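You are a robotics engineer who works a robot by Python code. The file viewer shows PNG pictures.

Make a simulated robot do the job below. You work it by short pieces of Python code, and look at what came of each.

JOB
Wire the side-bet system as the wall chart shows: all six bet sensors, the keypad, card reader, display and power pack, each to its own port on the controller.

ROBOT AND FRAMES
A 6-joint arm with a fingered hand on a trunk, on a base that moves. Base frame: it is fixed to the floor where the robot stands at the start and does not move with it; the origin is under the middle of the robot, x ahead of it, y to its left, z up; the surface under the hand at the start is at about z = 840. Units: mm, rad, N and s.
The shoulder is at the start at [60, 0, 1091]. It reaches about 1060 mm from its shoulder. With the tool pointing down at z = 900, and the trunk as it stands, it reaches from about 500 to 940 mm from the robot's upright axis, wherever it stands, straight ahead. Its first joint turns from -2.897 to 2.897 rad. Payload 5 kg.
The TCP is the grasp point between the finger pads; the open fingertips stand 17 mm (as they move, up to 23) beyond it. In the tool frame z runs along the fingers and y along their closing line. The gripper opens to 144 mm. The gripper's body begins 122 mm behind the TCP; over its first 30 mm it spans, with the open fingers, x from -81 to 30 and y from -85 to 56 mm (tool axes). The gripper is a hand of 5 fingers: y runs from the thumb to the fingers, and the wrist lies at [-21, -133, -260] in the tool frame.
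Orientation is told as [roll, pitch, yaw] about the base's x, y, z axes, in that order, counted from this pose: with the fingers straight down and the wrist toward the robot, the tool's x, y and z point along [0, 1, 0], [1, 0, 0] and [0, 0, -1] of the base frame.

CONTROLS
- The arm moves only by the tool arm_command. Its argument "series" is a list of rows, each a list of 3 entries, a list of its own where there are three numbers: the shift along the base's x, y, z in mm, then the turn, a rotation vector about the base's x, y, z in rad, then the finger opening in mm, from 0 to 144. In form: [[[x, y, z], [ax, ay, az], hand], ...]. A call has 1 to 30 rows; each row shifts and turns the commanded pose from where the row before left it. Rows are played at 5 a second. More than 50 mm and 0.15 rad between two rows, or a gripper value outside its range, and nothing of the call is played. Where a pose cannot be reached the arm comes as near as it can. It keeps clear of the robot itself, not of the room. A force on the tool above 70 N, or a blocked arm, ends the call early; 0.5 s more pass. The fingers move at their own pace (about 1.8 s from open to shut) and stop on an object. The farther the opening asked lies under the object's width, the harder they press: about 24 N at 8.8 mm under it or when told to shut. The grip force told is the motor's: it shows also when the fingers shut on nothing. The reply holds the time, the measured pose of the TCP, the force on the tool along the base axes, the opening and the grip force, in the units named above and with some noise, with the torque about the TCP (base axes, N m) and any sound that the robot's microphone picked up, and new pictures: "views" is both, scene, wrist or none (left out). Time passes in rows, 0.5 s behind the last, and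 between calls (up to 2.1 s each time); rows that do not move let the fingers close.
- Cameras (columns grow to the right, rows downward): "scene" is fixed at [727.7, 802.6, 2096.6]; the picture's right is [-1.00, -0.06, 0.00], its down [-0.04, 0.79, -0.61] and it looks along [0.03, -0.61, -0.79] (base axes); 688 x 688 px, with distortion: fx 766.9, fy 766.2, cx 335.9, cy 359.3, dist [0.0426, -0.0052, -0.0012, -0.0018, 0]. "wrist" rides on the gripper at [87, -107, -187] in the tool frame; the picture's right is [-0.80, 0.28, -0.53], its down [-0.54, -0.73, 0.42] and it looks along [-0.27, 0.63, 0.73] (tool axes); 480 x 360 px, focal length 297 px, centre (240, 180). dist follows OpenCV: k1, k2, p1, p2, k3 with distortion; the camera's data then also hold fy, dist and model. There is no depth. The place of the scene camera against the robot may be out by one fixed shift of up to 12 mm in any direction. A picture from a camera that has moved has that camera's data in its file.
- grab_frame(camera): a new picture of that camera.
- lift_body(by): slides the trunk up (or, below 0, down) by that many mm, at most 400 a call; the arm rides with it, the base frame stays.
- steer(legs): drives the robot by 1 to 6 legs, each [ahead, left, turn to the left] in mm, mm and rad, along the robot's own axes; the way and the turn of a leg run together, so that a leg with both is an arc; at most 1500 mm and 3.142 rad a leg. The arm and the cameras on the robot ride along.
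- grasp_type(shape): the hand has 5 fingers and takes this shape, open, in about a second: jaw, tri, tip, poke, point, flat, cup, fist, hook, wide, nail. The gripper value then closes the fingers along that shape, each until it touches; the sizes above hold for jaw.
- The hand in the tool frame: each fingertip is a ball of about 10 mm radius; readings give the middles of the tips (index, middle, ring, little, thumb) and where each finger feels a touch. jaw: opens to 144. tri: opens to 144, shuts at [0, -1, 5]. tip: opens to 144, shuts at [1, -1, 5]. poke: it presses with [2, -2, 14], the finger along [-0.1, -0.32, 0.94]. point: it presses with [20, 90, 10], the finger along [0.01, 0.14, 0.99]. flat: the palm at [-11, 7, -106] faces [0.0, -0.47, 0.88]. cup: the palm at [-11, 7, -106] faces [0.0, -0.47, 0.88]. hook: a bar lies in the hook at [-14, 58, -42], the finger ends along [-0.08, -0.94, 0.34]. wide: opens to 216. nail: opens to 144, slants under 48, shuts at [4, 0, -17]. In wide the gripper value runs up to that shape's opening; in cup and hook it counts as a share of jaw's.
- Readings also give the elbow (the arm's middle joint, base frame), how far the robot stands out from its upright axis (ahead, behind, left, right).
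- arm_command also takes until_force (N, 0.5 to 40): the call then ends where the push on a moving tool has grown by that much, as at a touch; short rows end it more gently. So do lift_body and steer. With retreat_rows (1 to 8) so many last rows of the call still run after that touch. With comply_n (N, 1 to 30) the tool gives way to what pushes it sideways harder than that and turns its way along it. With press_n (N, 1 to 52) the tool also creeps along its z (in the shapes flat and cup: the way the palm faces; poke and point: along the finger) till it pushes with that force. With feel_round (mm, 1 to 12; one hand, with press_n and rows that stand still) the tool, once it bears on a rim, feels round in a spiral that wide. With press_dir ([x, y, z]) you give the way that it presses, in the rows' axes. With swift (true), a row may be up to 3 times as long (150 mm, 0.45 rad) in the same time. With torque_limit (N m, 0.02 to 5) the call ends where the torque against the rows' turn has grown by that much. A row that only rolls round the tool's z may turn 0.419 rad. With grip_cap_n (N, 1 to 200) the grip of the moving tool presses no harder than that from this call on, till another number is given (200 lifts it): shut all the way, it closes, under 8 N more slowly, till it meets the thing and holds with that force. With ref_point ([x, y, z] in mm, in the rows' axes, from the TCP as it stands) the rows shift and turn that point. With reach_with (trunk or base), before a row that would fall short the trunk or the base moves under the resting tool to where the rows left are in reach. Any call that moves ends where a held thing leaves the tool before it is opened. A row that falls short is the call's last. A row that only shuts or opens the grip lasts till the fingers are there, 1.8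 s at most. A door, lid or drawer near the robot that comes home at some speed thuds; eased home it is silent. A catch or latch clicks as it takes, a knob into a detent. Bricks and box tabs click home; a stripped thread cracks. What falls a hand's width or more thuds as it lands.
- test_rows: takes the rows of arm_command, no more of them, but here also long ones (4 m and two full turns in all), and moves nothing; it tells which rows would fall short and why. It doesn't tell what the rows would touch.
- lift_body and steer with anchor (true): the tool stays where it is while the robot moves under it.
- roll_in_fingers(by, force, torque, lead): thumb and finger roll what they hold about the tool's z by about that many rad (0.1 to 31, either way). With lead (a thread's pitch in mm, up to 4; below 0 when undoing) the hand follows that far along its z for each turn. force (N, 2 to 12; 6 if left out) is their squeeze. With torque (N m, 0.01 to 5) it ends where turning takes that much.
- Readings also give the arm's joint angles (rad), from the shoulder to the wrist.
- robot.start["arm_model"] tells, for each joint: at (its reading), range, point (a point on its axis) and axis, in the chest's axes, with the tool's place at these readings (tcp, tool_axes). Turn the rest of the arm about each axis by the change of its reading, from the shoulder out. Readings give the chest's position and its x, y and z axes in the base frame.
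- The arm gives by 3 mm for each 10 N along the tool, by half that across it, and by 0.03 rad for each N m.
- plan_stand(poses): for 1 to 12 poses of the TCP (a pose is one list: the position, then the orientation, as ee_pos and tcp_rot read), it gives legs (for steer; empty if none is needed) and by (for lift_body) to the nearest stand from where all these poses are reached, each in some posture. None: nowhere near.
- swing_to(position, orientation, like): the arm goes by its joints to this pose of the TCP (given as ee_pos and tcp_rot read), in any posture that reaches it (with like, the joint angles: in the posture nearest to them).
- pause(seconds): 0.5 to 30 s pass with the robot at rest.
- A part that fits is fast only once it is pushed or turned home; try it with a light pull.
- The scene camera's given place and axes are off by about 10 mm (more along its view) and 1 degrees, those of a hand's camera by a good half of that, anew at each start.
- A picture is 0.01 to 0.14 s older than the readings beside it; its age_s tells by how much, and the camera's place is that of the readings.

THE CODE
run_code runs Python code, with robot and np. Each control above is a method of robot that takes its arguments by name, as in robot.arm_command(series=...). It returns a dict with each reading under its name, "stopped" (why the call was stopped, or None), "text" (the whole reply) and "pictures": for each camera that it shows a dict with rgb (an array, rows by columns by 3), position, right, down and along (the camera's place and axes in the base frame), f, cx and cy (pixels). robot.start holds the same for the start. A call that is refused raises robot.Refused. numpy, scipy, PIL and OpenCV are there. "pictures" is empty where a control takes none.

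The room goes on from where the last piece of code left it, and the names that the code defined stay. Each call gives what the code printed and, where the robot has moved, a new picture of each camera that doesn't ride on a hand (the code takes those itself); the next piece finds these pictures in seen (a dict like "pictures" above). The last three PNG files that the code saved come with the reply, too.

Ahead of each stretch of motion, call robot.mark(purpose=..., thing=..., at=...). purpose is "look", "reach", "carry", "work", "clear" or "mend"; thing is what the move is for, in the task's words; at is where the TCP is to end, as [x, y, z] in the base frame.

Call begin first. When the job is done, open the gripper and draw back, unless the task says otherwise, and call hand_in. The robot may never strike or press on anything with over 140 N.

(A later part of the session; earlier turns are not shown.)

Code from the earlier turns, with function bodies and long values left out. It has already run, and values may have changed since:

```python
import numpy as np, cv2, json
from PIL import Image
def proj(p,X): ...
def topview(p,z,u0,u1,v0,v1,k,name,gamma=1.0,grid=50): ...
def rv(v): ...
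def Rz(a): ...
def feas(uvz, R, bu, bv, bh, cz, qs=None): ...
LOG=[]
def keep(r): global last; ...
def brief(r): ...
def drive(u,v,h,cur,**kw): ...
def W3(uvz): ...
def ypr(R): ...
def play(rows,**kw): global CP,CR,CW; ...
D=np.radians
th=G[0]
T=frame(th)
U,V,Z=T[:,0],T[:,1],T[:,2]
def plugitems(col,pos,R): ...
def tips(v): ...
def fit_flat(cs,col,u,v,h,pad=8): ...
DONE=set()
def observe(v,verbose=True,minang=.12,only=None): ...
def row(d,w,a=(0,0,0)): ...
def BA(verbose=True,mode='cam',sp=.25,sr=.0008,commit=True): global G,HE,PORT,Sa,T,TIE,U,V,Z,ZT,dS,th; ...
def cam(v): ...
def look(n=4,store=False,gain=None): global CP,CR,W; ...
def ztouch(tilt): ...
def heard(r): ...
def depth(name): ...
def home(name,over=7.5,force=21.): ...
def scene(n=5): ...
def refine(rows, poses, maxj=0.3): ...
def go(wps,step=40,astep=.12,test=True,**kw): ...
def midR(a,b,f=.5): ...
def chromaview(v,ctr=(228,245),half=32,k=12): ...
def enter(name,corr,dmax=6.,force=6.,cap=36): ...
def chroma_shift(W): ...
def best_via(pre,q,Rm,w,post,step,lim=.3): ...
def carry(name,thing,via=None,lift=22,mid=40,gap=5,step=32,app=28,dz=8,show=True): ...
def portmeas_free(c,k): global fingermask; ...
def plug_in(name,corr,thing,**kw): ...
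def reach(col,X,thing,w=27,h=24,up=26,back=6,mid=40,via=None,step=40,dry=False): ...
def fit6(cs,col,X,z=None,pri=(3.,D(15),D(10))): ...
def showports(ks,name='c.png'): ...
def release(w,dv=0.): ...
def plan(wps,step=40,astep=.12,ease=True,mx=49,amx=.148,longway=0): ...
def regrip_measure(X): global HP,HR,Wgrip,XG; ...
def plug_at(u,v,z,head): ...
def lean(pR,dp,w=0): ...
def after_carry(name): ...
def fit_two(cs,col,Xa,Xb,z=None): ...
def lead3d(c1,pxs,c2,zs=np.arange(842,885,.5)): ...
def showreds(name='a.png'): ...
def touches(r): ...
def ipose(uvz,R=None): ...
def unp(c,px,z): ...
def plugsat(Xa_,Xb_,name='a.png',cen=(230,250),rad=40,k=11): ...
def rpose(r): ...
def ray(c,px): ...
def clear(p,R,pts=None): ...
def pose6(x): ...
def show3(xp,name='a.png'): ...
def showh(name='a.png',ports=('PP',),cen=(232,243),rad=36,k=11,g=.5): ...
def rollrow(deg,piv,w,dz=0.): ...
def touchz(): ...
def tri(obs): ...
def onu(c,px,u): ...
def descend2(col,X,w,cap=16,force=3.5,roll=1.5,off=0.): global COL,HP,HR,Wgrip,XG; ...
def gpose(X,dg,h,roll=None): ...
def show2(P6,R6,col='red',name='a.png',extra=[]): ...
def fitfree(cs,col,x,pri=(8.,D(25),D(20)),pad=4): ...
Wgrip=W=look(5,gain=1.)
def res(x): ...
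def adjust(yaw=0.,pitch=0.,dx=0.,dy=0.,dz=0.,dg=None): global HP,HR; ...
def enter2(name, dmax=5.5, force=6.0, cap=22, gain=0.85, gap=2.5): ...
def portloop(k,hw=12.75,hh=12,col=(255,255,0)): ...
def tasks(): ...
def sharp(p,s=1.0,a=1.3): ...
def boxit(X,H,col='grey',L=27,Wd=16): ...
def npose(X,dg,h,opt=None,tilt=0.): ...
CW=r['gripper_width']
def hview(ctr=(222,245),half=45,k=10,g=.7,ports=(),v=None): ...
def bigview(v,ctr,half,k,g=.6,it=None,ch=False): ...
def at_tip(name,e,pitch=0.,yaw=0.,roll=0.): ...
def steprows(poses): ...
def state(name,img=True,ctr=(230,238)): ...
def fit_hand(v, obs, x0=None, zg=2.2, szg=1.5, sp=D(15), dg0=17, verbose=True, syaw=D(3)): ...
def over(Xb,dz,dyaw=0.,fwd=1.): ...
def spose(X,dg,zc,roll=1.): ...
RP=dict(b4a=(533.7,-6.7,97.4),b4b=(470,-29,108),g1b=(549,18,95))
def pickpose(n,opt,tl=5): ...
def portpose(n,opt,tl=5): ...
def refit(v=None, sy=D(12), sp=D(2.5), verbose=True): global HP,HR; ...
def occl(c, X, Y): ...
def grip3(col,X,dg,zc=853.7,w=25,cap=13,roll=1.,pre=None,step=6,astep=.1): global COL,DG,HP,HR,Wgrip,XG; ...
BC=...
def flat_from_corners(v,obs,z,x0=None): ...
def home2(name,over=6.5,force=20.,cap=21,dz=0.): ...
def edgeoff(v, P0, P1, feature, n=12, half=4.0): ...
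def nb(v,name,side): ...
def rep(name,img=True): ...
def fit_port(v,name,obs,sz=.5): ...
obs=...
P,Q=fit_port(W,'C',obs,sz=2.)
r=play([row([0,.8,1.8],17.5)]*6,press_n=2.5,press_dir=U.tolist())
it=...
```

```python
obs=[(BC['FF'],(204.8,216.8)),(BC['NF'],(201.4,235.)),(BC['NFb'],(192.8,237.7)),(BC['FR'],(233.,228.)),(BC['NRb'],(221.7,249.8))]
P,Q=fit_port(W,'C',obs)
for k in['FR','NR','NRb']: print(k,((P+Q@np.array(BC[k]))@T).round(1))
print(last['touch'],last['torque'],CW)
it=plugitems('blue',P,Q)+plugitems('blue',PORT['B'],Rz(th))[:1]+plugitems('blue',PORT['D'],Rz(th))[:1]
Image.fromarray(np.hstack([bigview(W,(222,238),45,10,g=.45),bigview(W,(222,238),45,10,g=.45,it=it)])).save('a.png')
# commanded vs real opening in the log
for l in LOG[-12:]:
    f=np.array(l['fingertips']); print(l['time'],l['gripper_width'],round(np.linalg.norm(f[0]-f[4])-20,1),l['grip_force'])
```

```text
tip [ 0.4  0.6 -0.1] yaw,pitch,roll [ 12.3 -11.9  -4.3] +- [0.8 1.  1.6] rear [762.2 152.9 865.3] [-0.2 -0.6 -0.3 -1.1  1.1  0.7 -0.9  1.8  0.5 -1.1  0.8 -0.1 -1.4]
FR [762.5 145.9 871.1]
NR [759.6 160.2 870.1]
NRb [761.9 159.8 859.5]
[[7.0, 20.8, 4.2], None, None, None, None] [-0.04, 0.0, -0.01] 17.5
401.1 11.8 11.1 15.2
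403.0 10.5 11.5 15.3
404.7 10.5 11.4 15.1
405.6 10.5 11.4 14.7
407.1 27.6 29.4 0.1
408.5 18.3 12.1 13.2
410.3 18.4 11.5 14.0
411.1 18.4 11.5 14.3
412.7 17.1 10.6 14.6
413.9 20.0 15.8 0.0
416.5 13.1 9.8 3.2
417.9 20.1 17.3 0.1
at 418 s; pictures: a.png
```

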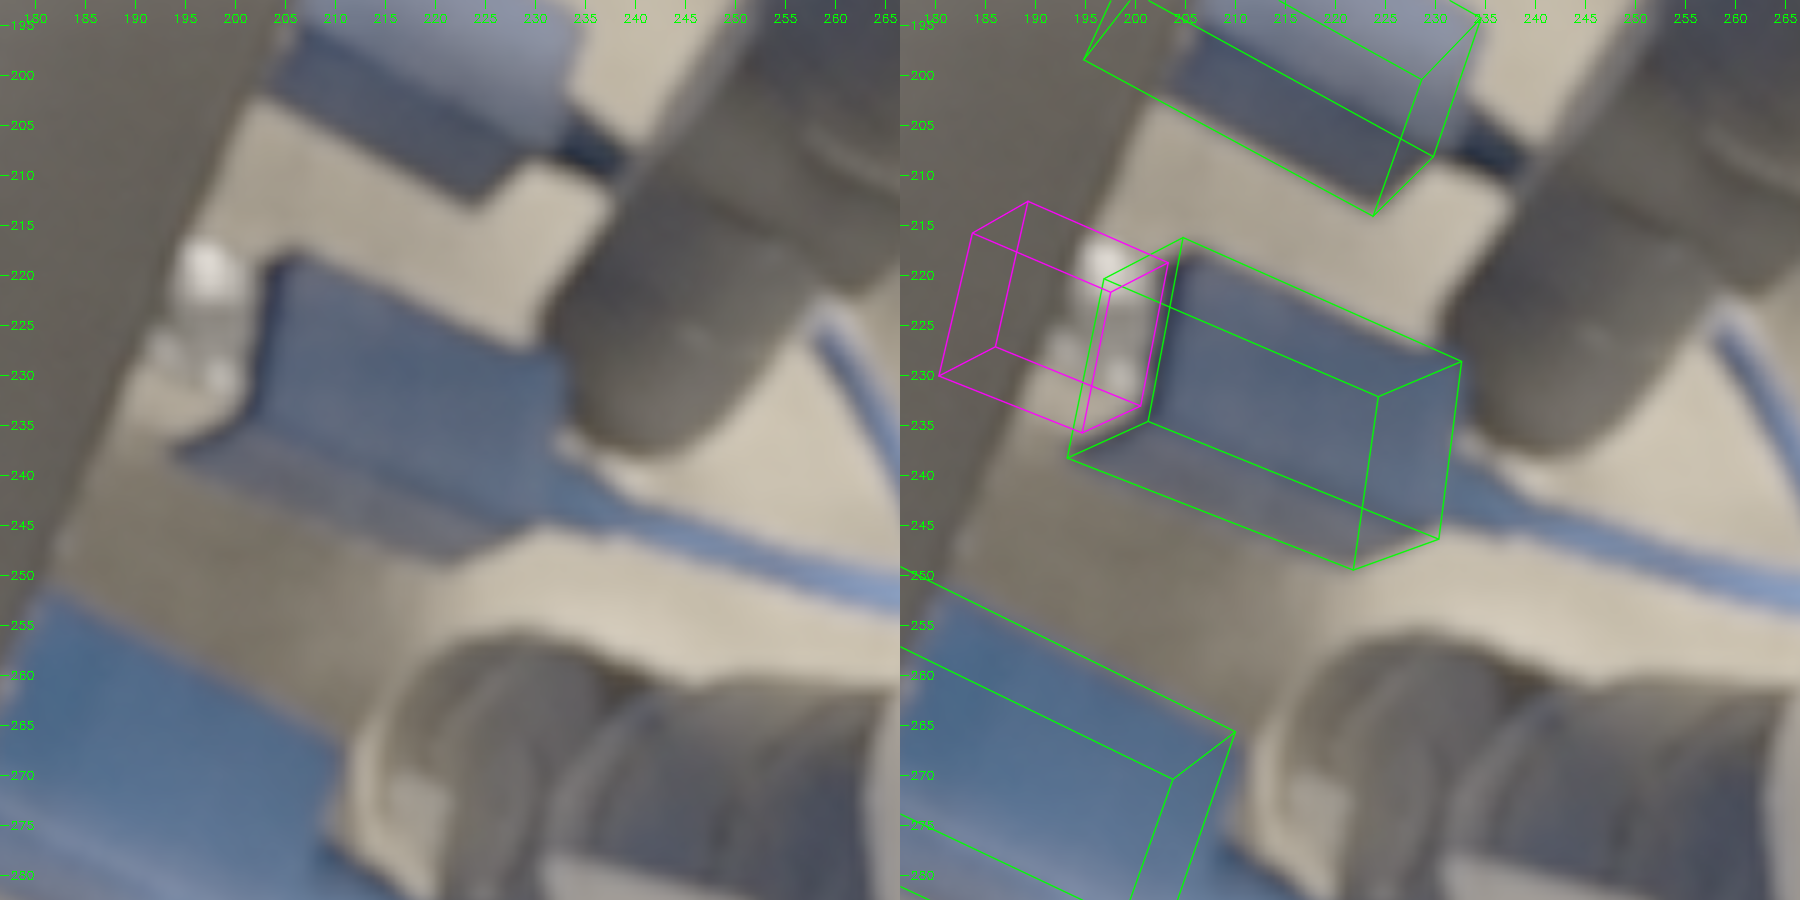

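```python
r=play([row([0.3,0,-.5],0),row([0,0,0],0)],grip_cap_n=4); brief(r)
def cstate(ctr=(222,238)):
    look(2,gain=1.); look(4); print((tips(W)@T).round(1).tolist(),W['read']['fingertips'][0::4],touchz(),heard(last))
    it=plugitems('blue',PORT['C']-U*10.5,Rz(th))[:1]+plugitems('blue',PORT['B'],Rz(th))[:1]+plugitems('blue',PORT['D'],Rz(th))[:1]
    Image.fromarray(np.hstack([bigview(W,ctr,36,12,g=.45),bigview(W,ctr,36,12,g=.45,it=it)])).save('a.png')
cstate((217,238))
```

```text
t 419.4 uvz [754.6 158.  874.1] rot [0.097, -0.057, -1.945] F(uvz) [-2.   1.6  1.4] w 11.2 g 3.8 stop None
[[756.0, 140.2, 870.7], [754.8, 169.0, 869.2]] [[1.2, 17.7, 4.5], [-0.6, -11.1, 4.2]] [array([760. , 142.9, 870.8]), array([759.1, 158.9, 870. ])] []
at 419 s; pictures: scene, a.png
```

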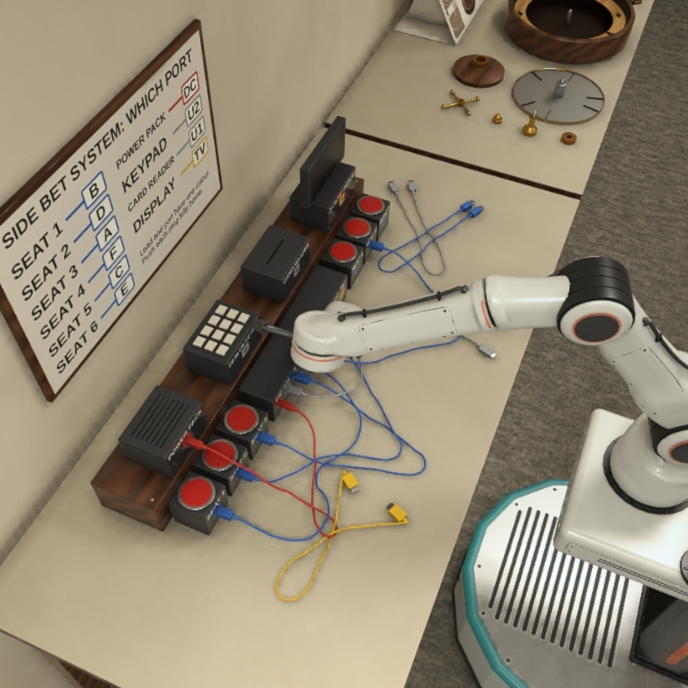

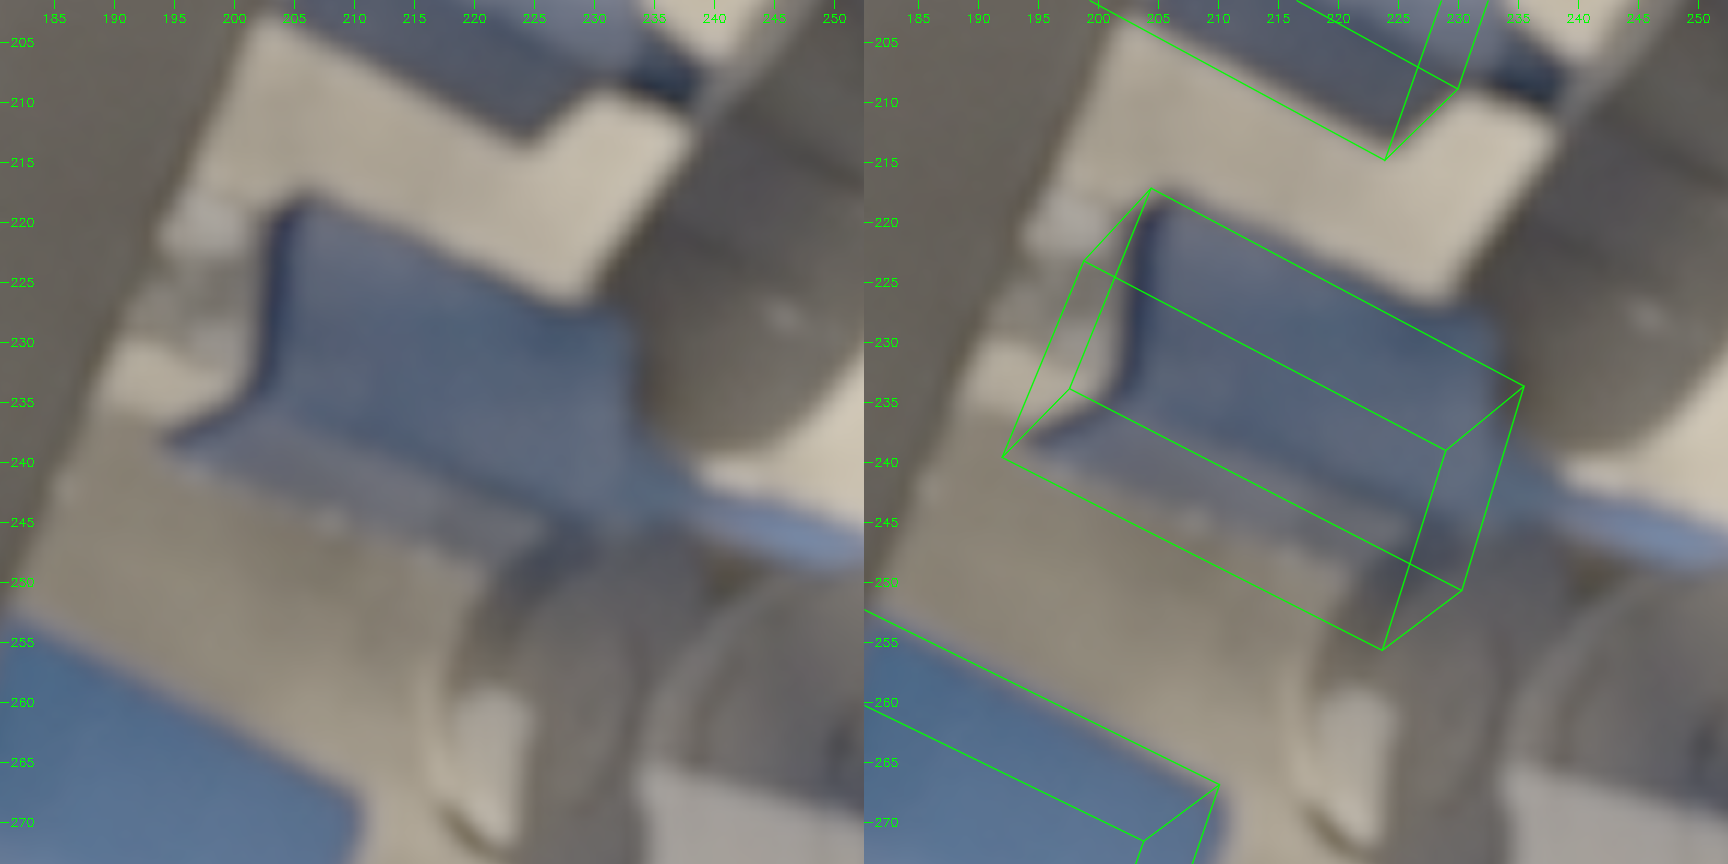

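```python
r=play([row([0,1.1,1.3],0)]*4,press_n=2.5,press_dir=U.tolist(),grip_cap_n=4); brief(r)
cstate((217,238))
```

```text
t 420.6 uvz [754.5 162.1 877.8] rot [0.097, -0.056, -1.945] F(uvz) [-3.  -1.1 -0.3] w 10.8 g 3.3 stop None
[[756.1, 143.7, 874.9], [754.9, 172.5, 873.4]] [[1.2, 17.7, 4.5], [-0.6, -11.1, 4.2]] [array([761.8, 147.8, 874.3]), array([760.3, 163.5, 874.6])] []
at 421 s; pictures: scene, a.png
```

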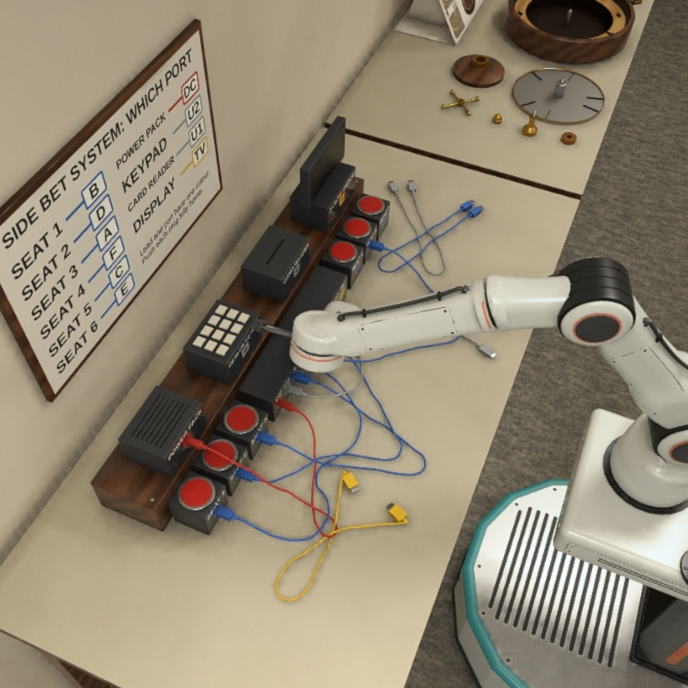

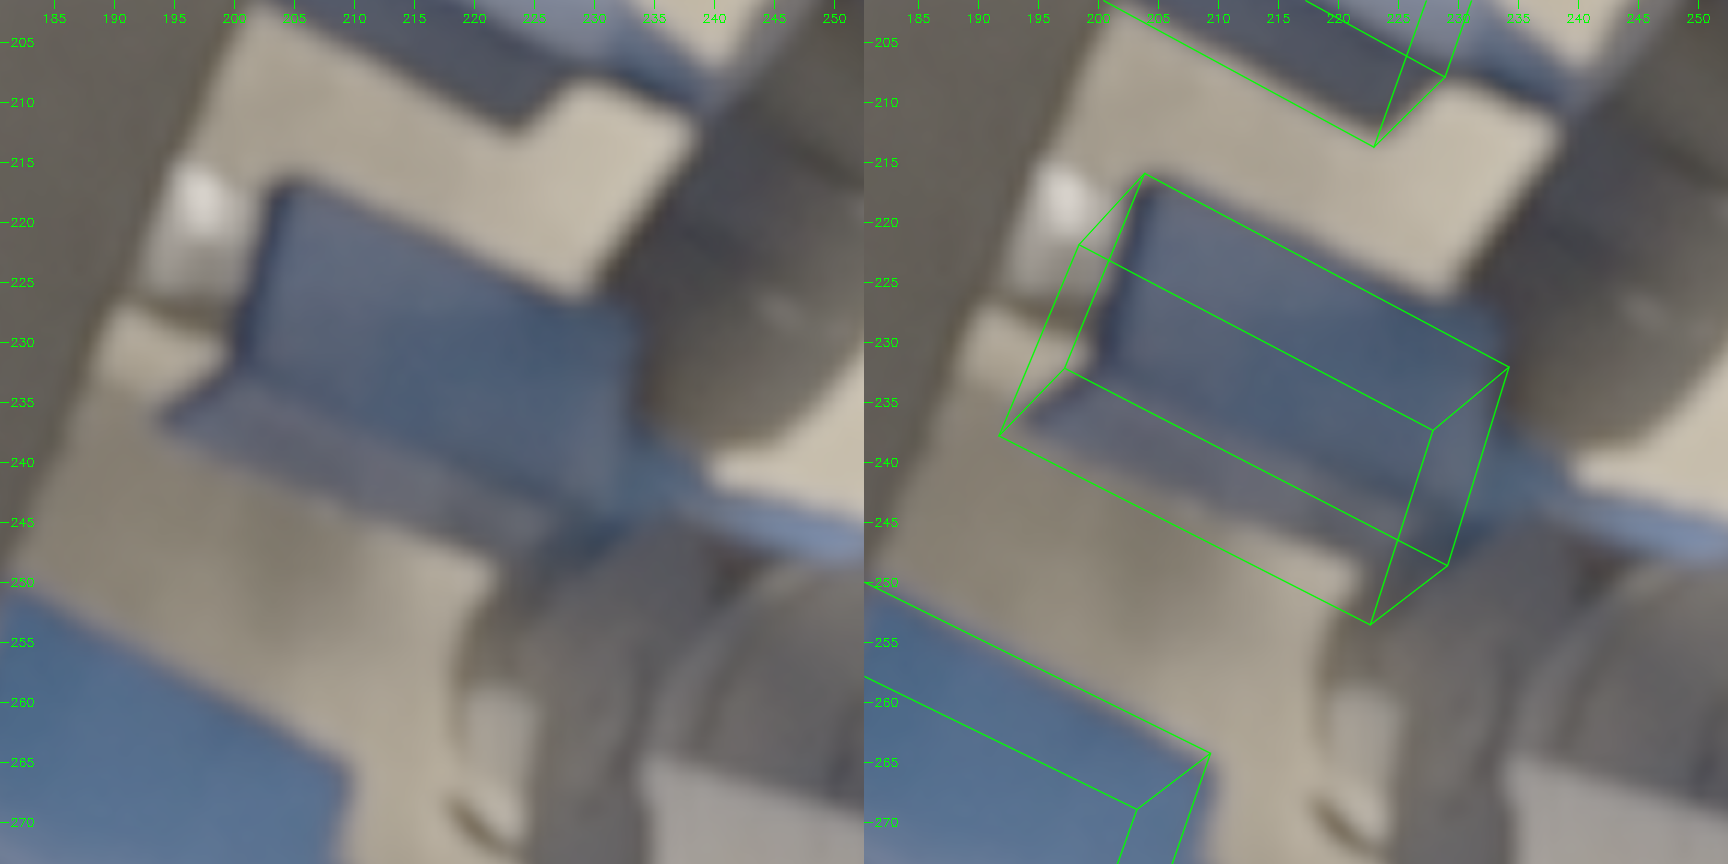

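```python
obs=[(BC['FF'],(203.9,215.8)),(BC['NF'],(200.,232.8)),(BC['NFb'],(192.8,236.6)),(BC['FR'],(233.6,228.)),(BC['NR'],(231.,244.8))]
P,Q=fit_port(W,'C',obs); rear=(P-Q[:,0]*27.1)@T; dv,dz=160.6-rear[1],873.8-rear[2]; print(dv,dz)
r=play([row([0,dv/4,dz/4],0)]*4,press_n=3.,press_dir=U.tolist(),grip_cap_n=4.5); brief(r)
cstate((217,238))
```

```text
tip [ 1.2  0.3 -0.1] yaw,pitch,roll [ 9.  -5.5 -2.3] +- [0.9 1.4 1.8] rear [761.8 154.7 869.7] [-0.  -0.9 -0.2 -0.5  1.2  0.8 -0.4  0.1 -0.6  0.3  0.5 -0.1 -0.8]
5.857317165915958 4.093819800265919
t 421.8 uvz [754.3 167.8 882.6] rot [0.097, -0.056, -1.947] F(uvz) [-3.4 -1.4  0.8] w 9.5 g 4.6 stop None
[[755.8, 150.7, 878.7], [754.7, 175.9, 878.7]] [[1.7, 17.2, 4.6], [0.2, -7.9, 3.0]] [array([761.3, 156. , 880.4]), array([762.7, 169.6, 877.9])] []
at 422 s; pictures: scene, a.png
```

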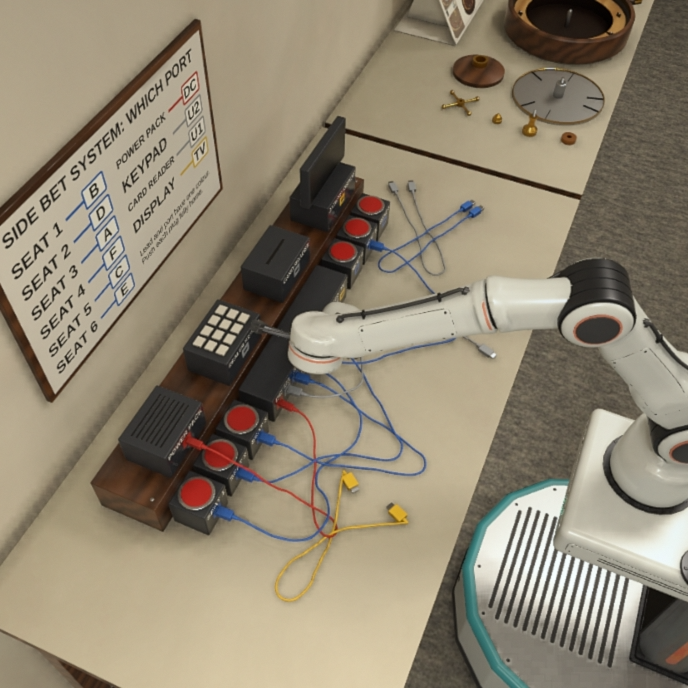

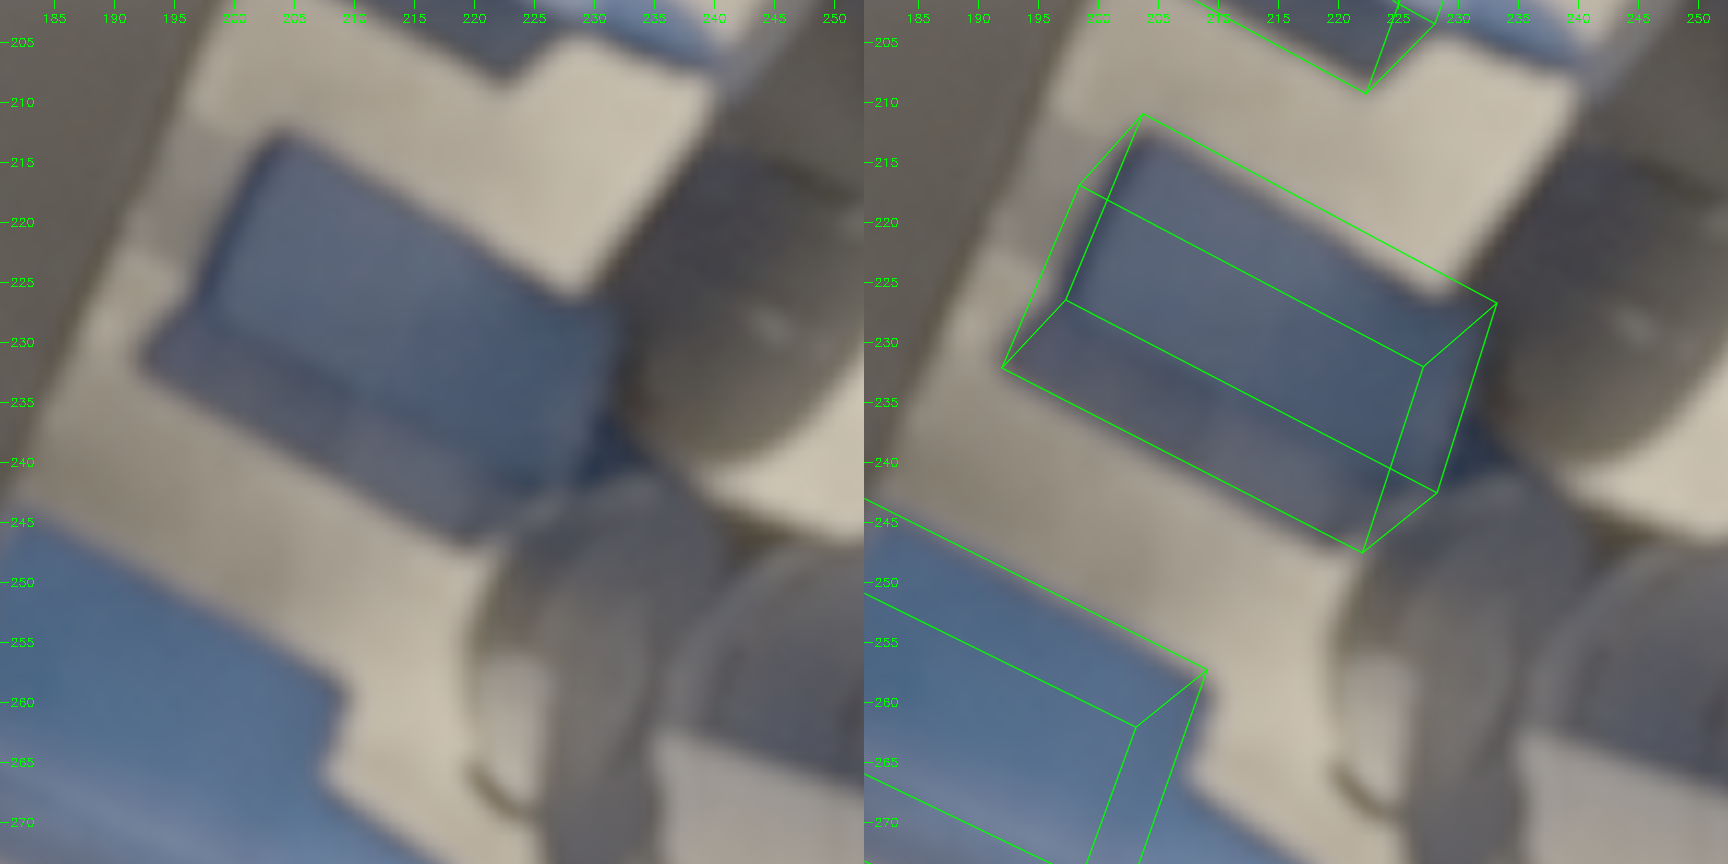

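```python
r=play([row([2,-.4,-.2],0),row([2,-.4,-.2],0),row([1.5,0,0],0)],until_force=7,grip_cap_n=7); brief(r)
cstate((217,235))
```

```text
t 422.8 uvz [758.6 168.2 881.9] rot [0.095, -0.056, -1.947] F(uvz) [-7.1 -1.   1.1] w 9.9 g 6.9 stop None
[[759.5, 151.9, 878.3], [758.0, 176.8, 879.1]] [[1.1, 16.4, 5.0], [-0.8, -8.4, 2.7]] [array([764.4, 157.5, 880.3]), array([764. , 169. , 877.9])] []
at 423 s; pictures: scene, a.png
```

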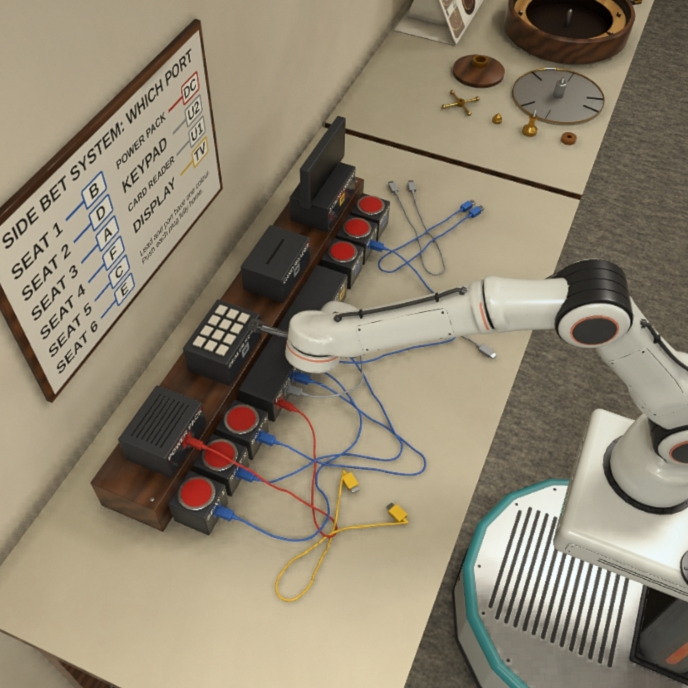

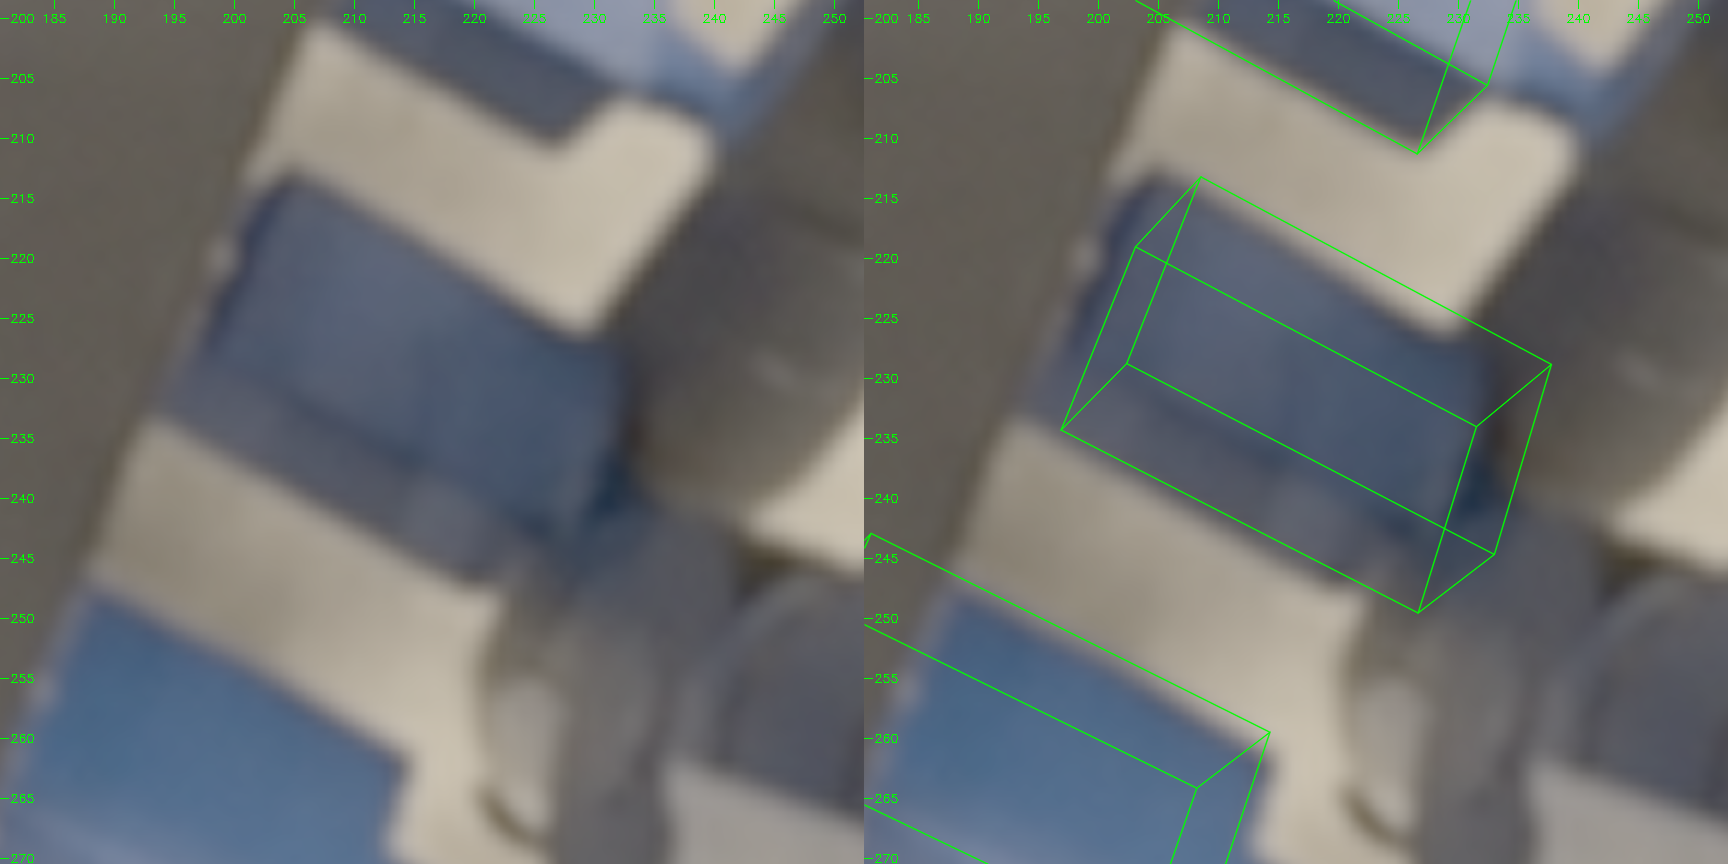

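```python
r=play([row([2.3,-.8,0],0),row([2.3,-.6,0],0),row([2.2,0,0],0),row([2.,0,0],0)],until_force=12,grip_cap_n=14); brief(r)
cstate((220,237))
```

```text
t 423.9 uvz [764.3 167.2 881.8] rot [0.092, -0.058, -1.951] F(uvz) [-14.6  -2.3   0.6] w 10.0 g 13.9 stop None
[[765.7, 152.1, 877.1], [763.4, 173.2, 878.9]] [[0.9, 14.9, 5.5], [-1.6, -6.0, 2.2]] [array([769.4, 155.1, 877.8]), array([767.8, 167.4, 878.2])] ['heard: snap']
at 424 s; pictures: scene, a.png
```

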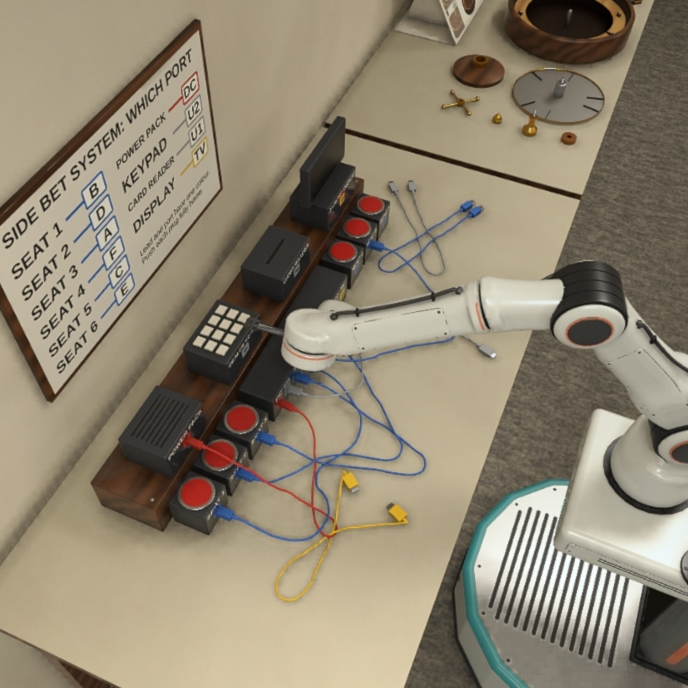

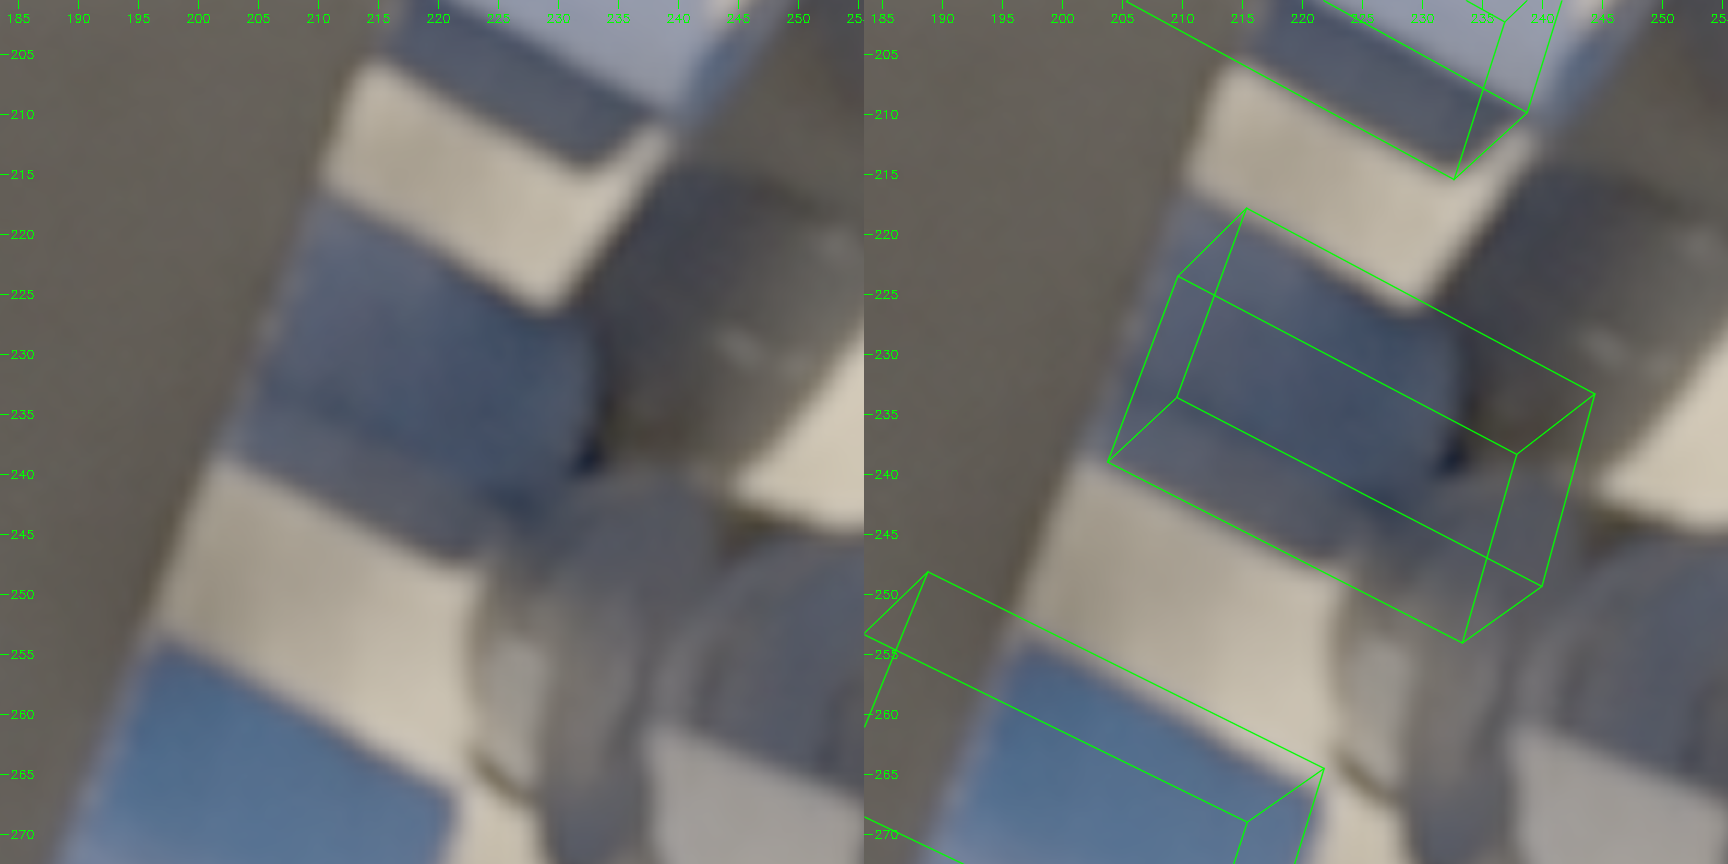

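```python
DONE.add('C')
SC=scene(6)
topview(SC,846,400,900,-500,100,2.4,'a.png',grid=50)
print(RP)
for bv in[-160,-120,-80,-40]:
    out=[]
    for n in['S6','S4','E','F','U2','TV','DP']:
        p,R=portpose(n,'B',6); f=feas(p@T,R,65.7,bv,th,999); out.append((n,None if f is None else round(f[1],2)))
    for n,x in[('b6a',(620.6,-400.5,-116)),('b6b',(644,-410,-119)),('g2a',(841,-402,-52)),('g2b',(800,-424,-65)),('b5',(472,-90,-152))]:
        RP[n]=x; p,R=pickpose(n,'B',6)[:2]; f=feas(p@T,R,65.7,bv,th,999); out.append((n,None if f is None else round(f[1],2)))
    print(bv,out)
```

```text
{'b4a': (533.7, -6.7, 97.4), 'b4b': (np.float64(469.76721024537915), np.float64(-28.107340658295918), np.float64(108.24567211871556)), 'g1b': (549, 18, 95), 'b5a': (np.float64(478.6), np.float64(-225.9), np.float64(-140.9)), 'b5b': (np.float64(512.8), np.float64(-248.8), np.float64(-125.8)), 'b6a': (np.float64(620.6), np.float64(-400.5), np.float64(-115.9)), 'b6b': (np.float64(643.9), np.float64(-410.0), np.float64(-119.4)), 'g2a': (841, -402, -52), 'g2b': (800, -424, -65), 'ya': (606, 388, 160), 'yb': (520, 420, -20)}
-160 [('S6', np.float64(0.26)), ('S4', np.float64(0.3)), ('E', np.float64(0.29)), ('F', np.float64(0.29)), ('U2', np.float64(0.3)), ('TV', np.float64(0.3)), ('DP', None), ('b6a', np.float64(0.12)), ('b6b', np.float64(0.14)), ('g2a', np.float64(0.28)), ('g2b', np.float64(0.29)), ('b5', np.float64(0.46))]
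-120 [('S6', np.float64(0.23)), ('S4', np.float64(0.29)), ('E', np.float64(0.29)), ('F', np.float64(0.3)), ('U2', np.float64(0.3)), ('TV', np.float64(0.3)), ('DP', None), ('b6a', np.float64(0.12)), ('b6b', np.float64(0.14)), ('g2a', np.float64(0.26)), ('g2b', np.float64(0.29)), ('b5', np.float64(0.45))]
-80 [('S6', np.float64(0.2)), ('S4', np.float64(0.29)), ('E', np.float64(0.3)), ('F', np.float64(0.3)), ('U2', np.float64(0.3)), ('TV', np.float64(0.3)), ('DP', None), ('b6a', np.float64(0.12)), ('b6b', np.float64(0.14)), ('g2a', np.float64(0.23)), ('g2b', np.float64(0.28)), ('b5', np.float64(0.43))]
-40 [('S6', np.float64(0.15)), ('S4', np.float64(0.27)), ('E', np.float64(0.3)), ('F', np.float64(0.3)), ('U2', np.float64(0.3)), ('TV', np.float64(0.29)), ('DP', None), ('b6a', np.float64(0.13)), ('b6b', np.float64(0.14)), ('g2a', np.float64(0.18)), ('g2b', np.float64(0.26)), ('b5', np.float64(0.4))]
at 424 s; pictures: a.png
```

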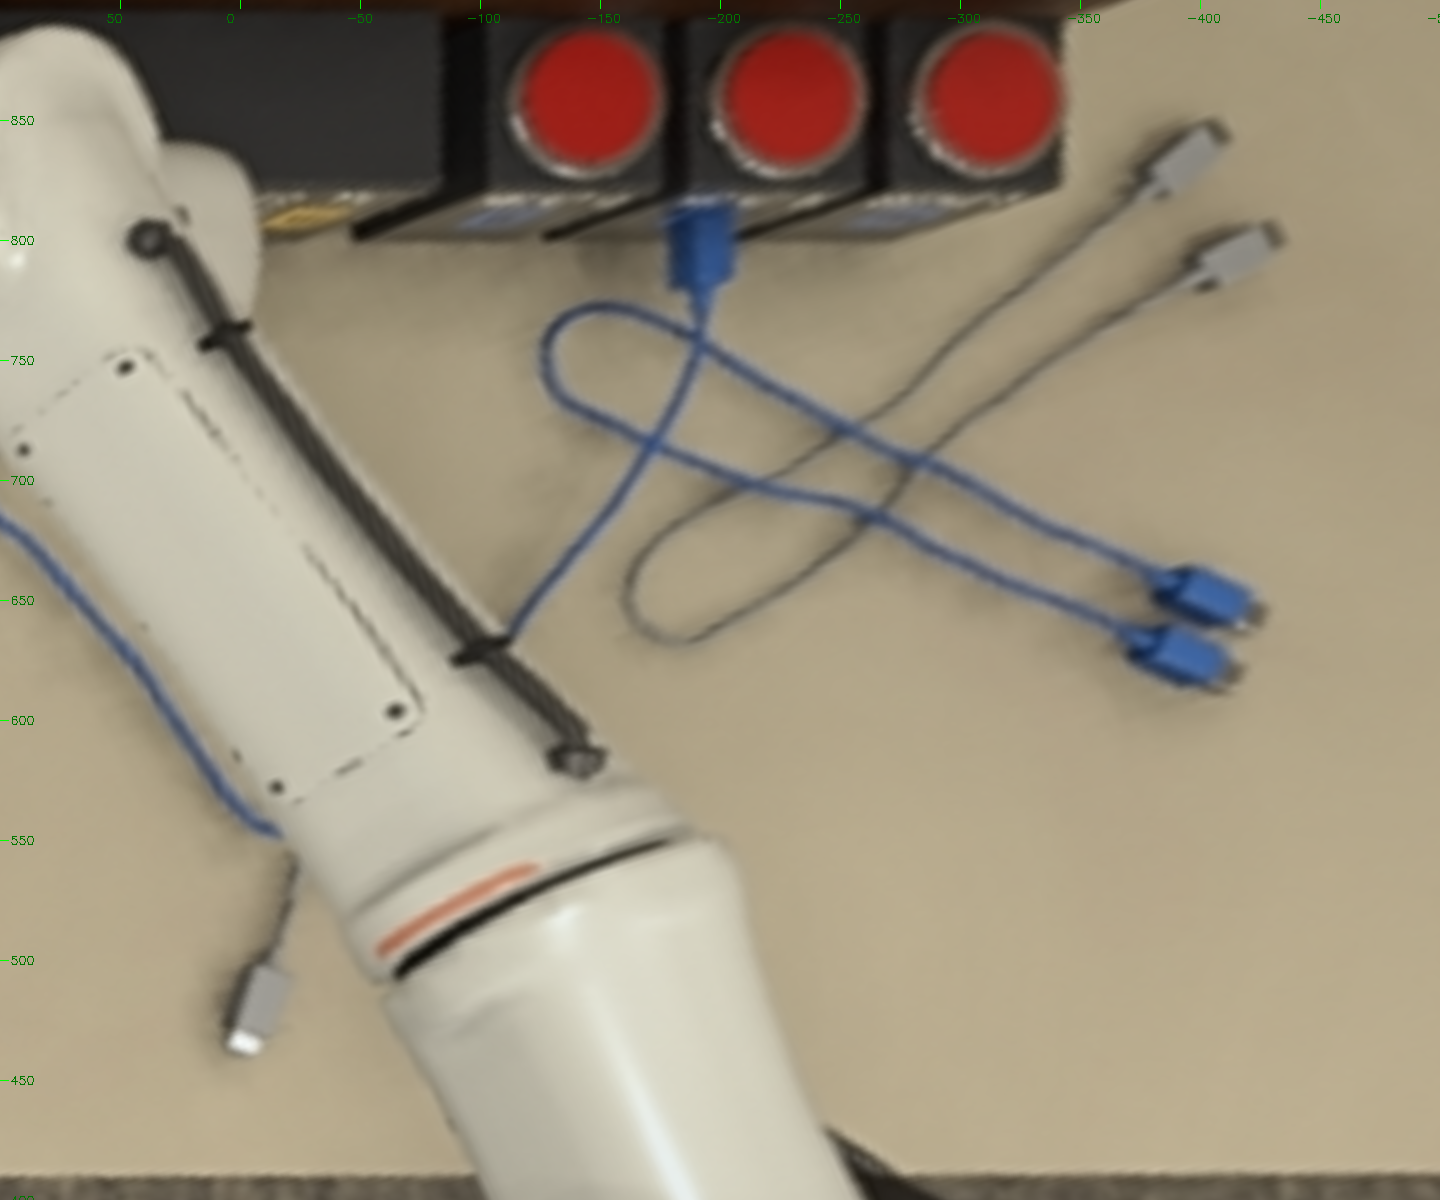

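```python
for l in LOG:
    t=l.get('touch')
    if not t or l.get('shape')!='tip': continue
    for i,nm in((0,'idx'),(4,'thb')):
        if t[i]:
            d=np.array(t[i])-np.array(l['fingertips'][i]); d[1]*=(1 if i==0 else -1)
            if d[2]>5 or d[1]>2: print(l['time'],nm,'x,out,down',d.round(1),'w',l['gripper_width'],'g',l['grip_force'],'z',round(l['ee_pos'][2],1))
```

```text
18.4 thb x,out,down [-8.2  1.3 12.5] w 26.3 g 0.1 z 858.1
98.9 idx x,out,down [ 1.   2.4 -0.4] w 15.0 g 0.1 z 885.8
101.9 thb x,out,down [-7.   0.6 11.6] w 20.1 g 0.1 z 856.8
127.9 thb x,out,down [ 5.7  4.7 12.7] w 7.1 g 0.0 z 873.1
129.3 thb x,out,down [ 5.6  4.9 13.5] w 7.9 g 0.1 z 872.9
146.1 idx x,out,down [ 4.7  3.  12.1] w 9.8 g 0.0 z 870.4
147.8 idx x,out,down [ 2.1 -1.8  8.5] w 10.2 g 0.0 z 867.5
153.2 idx x,out,down [ 2.2 -2.9  8.2] w 12.0 g 0.0 z 865.7
154.9 idx x,out,down [ 1.4 -2.5  8.4] w 12.2 g 0.1 z 865.2
188.0 idx x,out,down [ 2.1 -2.1  5.7] w 14.0 g 3.3 z 857.9
195.9 thb x,out,down [ 3.6  4.  13.8] w 29.1 g 0.2 z 858.4
219.6 thb x,out,down [ 5.1  4.7 14.1] w 13.7 g 0.0 z 859.6
220.7 thb x,out,down [ 1.9 -4.6  5.9] w 3.1 g 7.2 z 859.9
261.4 thb x,out,down [-2.9  3.5 12.9] w 23.0 g 0.0 z 857.5
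366.3 thb x,out,down [-7.4  2.2 12.7] w 32.2 g 0.2 z 858.7
407.1 thb x,out,down [-8.1  1.2 12.8] w 27.6 g 0.1 z 858.6
at 424 s; pictures: none, as the robot has not moved
```

```python
robot.mark(purpose='clear',thing='seat 5 plug in port C',at=(CP-U*25+Z*45).tolist())
r=play([row([-3.5,-1,1],12),row([-3,-1,6],14),row([-4,0,14],20)],grip_cap_n=14); brief(r)
look(2,gain=1.); look(3); Wc=W
OPT='B'; X=np.array([620.6,-400.5,D(-116)])
pg,Rg=spose(X,19,925,2.); DV=-120-119.3; q=pg-V*DV
print((q@T).round(1),np.degrees(ypr(Rg)),np.degrees(ypr(CR)))
wp=best_via([(CP-U*25+Z*30,CR,24)],(CP+q)/2-U*20+Z*25,midR(CR,Rg),24,[(q,Rg,24)],40)
robot.mark(purpose='reach',thing='blue lead for seat 6',at=pg.tolist())
r=go(wp,step=45,astep=.13)
it=plugitems('blue',PORT['C'],Rz(th))[:1]+plugitems('blue',PORT['B'],Rz(th))[:1]+plugitems('blue',PORT['D'],Rz(th))[:1]
Image.fromarray(bigview(Wc,(205,235),60,7,g=.5,it=it)).save('a.png')
```

```text
t 425.0 uvz [758.3 164.3 902.9] rot [0.099, -0.055, -1.944] F(uvz) [ 0.2  0.3 -0.6] w 19.5 g 0.0 stop None
[ 629.8 -144.3  929.8] [-26.  -6.  -2.] [-90.744   5.675  -3.121]
via (30, 25, 6) jump 0.29 end q [ 0.48  0.04  0.    2.04 -0.28  0.44 -0.05]
t 428.2 uvz [ 626.5 -144.1  933.6] rot [-0.108, -0.034, -0.811] F(uvz) [ 0.6 -0.5 -0.2] w 22.6 g 0.0 stop None
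at 428 s; pictures: scene, a.png
```

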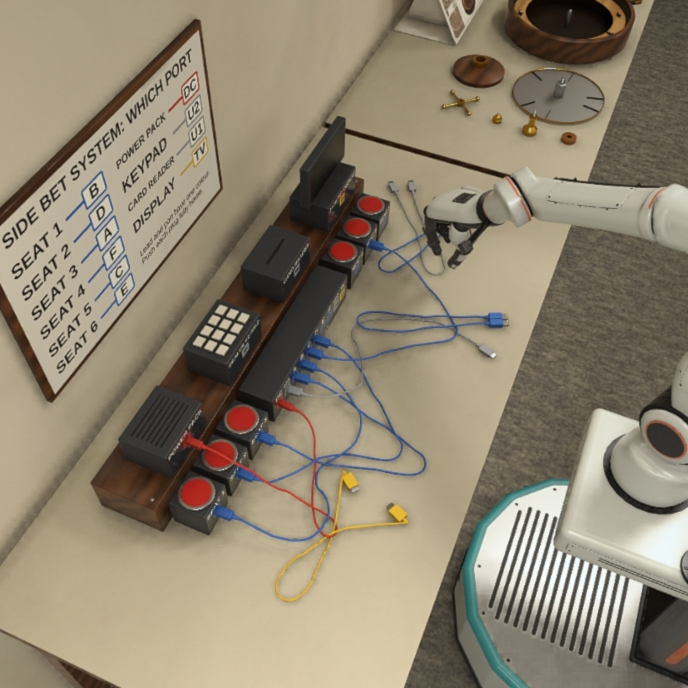

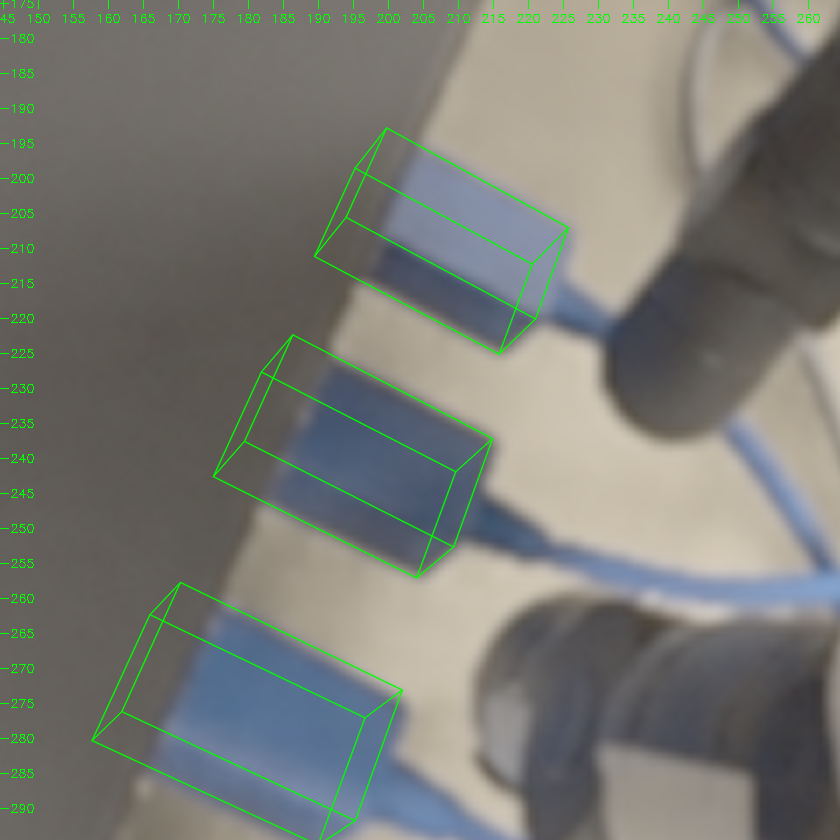

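```python
SC=scene(8); SC1=SC
topview(SC,846,420,820,-220,200,3.,'b.png',grid=50)
r=drive(65.7,-120,th,last['robot x, y, heading']); brief(r); print(r['robot x, y, heading'],r['chest position'],r['joint angles'])
look(2,gain=1.); look(5,store=True); observe(W)
Xa=fit_flat([cam(W)],'blue',620.6,-400.5,D(-116)); Xb=fit_flat([cam(W)],'blue',643.9,-410,D(-119)); print(Xa[:2].round(1),np.degrees(Xa[2]).round(1),Xb[:2].round(1),np.degrees(Xb[2]).round(1))
it=plugitems('blue',W3([Xa[0],Xa[1],846.5]),Rz(th+Xa[2]))+plugitems('blue',W3([Xb[0],Xb[1],846.5]),Rz(th+Xb[2]))
ctr=proj(cam(W),W3([635,-395,846])).astype(int).ravel(); print(ctr)
Image.fromarray(np.hstack([bigview(W,ctr,45,10,g=.6),bigview(W,ctr,45,10,g=.6,it=it)])).save('a.png')
```

```text
t 430.0 uvz [ 628.5 -377.8  933.2] rot [-0.107, -0.035, -0.805] F(uvz) [-0.4 -0.4 -0.2] w 22.6 g 0.0 stop None
[18.3, -128.8, -0.352] [20.3, -128.6, 999.6] [0.478, 0.026, 0.0, 2.044, -0.298, 0.454, -0.03]
S6 [1.3 1.7 1.8] 0.06
[ 618.6 -405.6] -115.1 [ 642.7 -415.1] -116.7
[197 261]
at 430 s; pictures: scene, b.png, a.png
```

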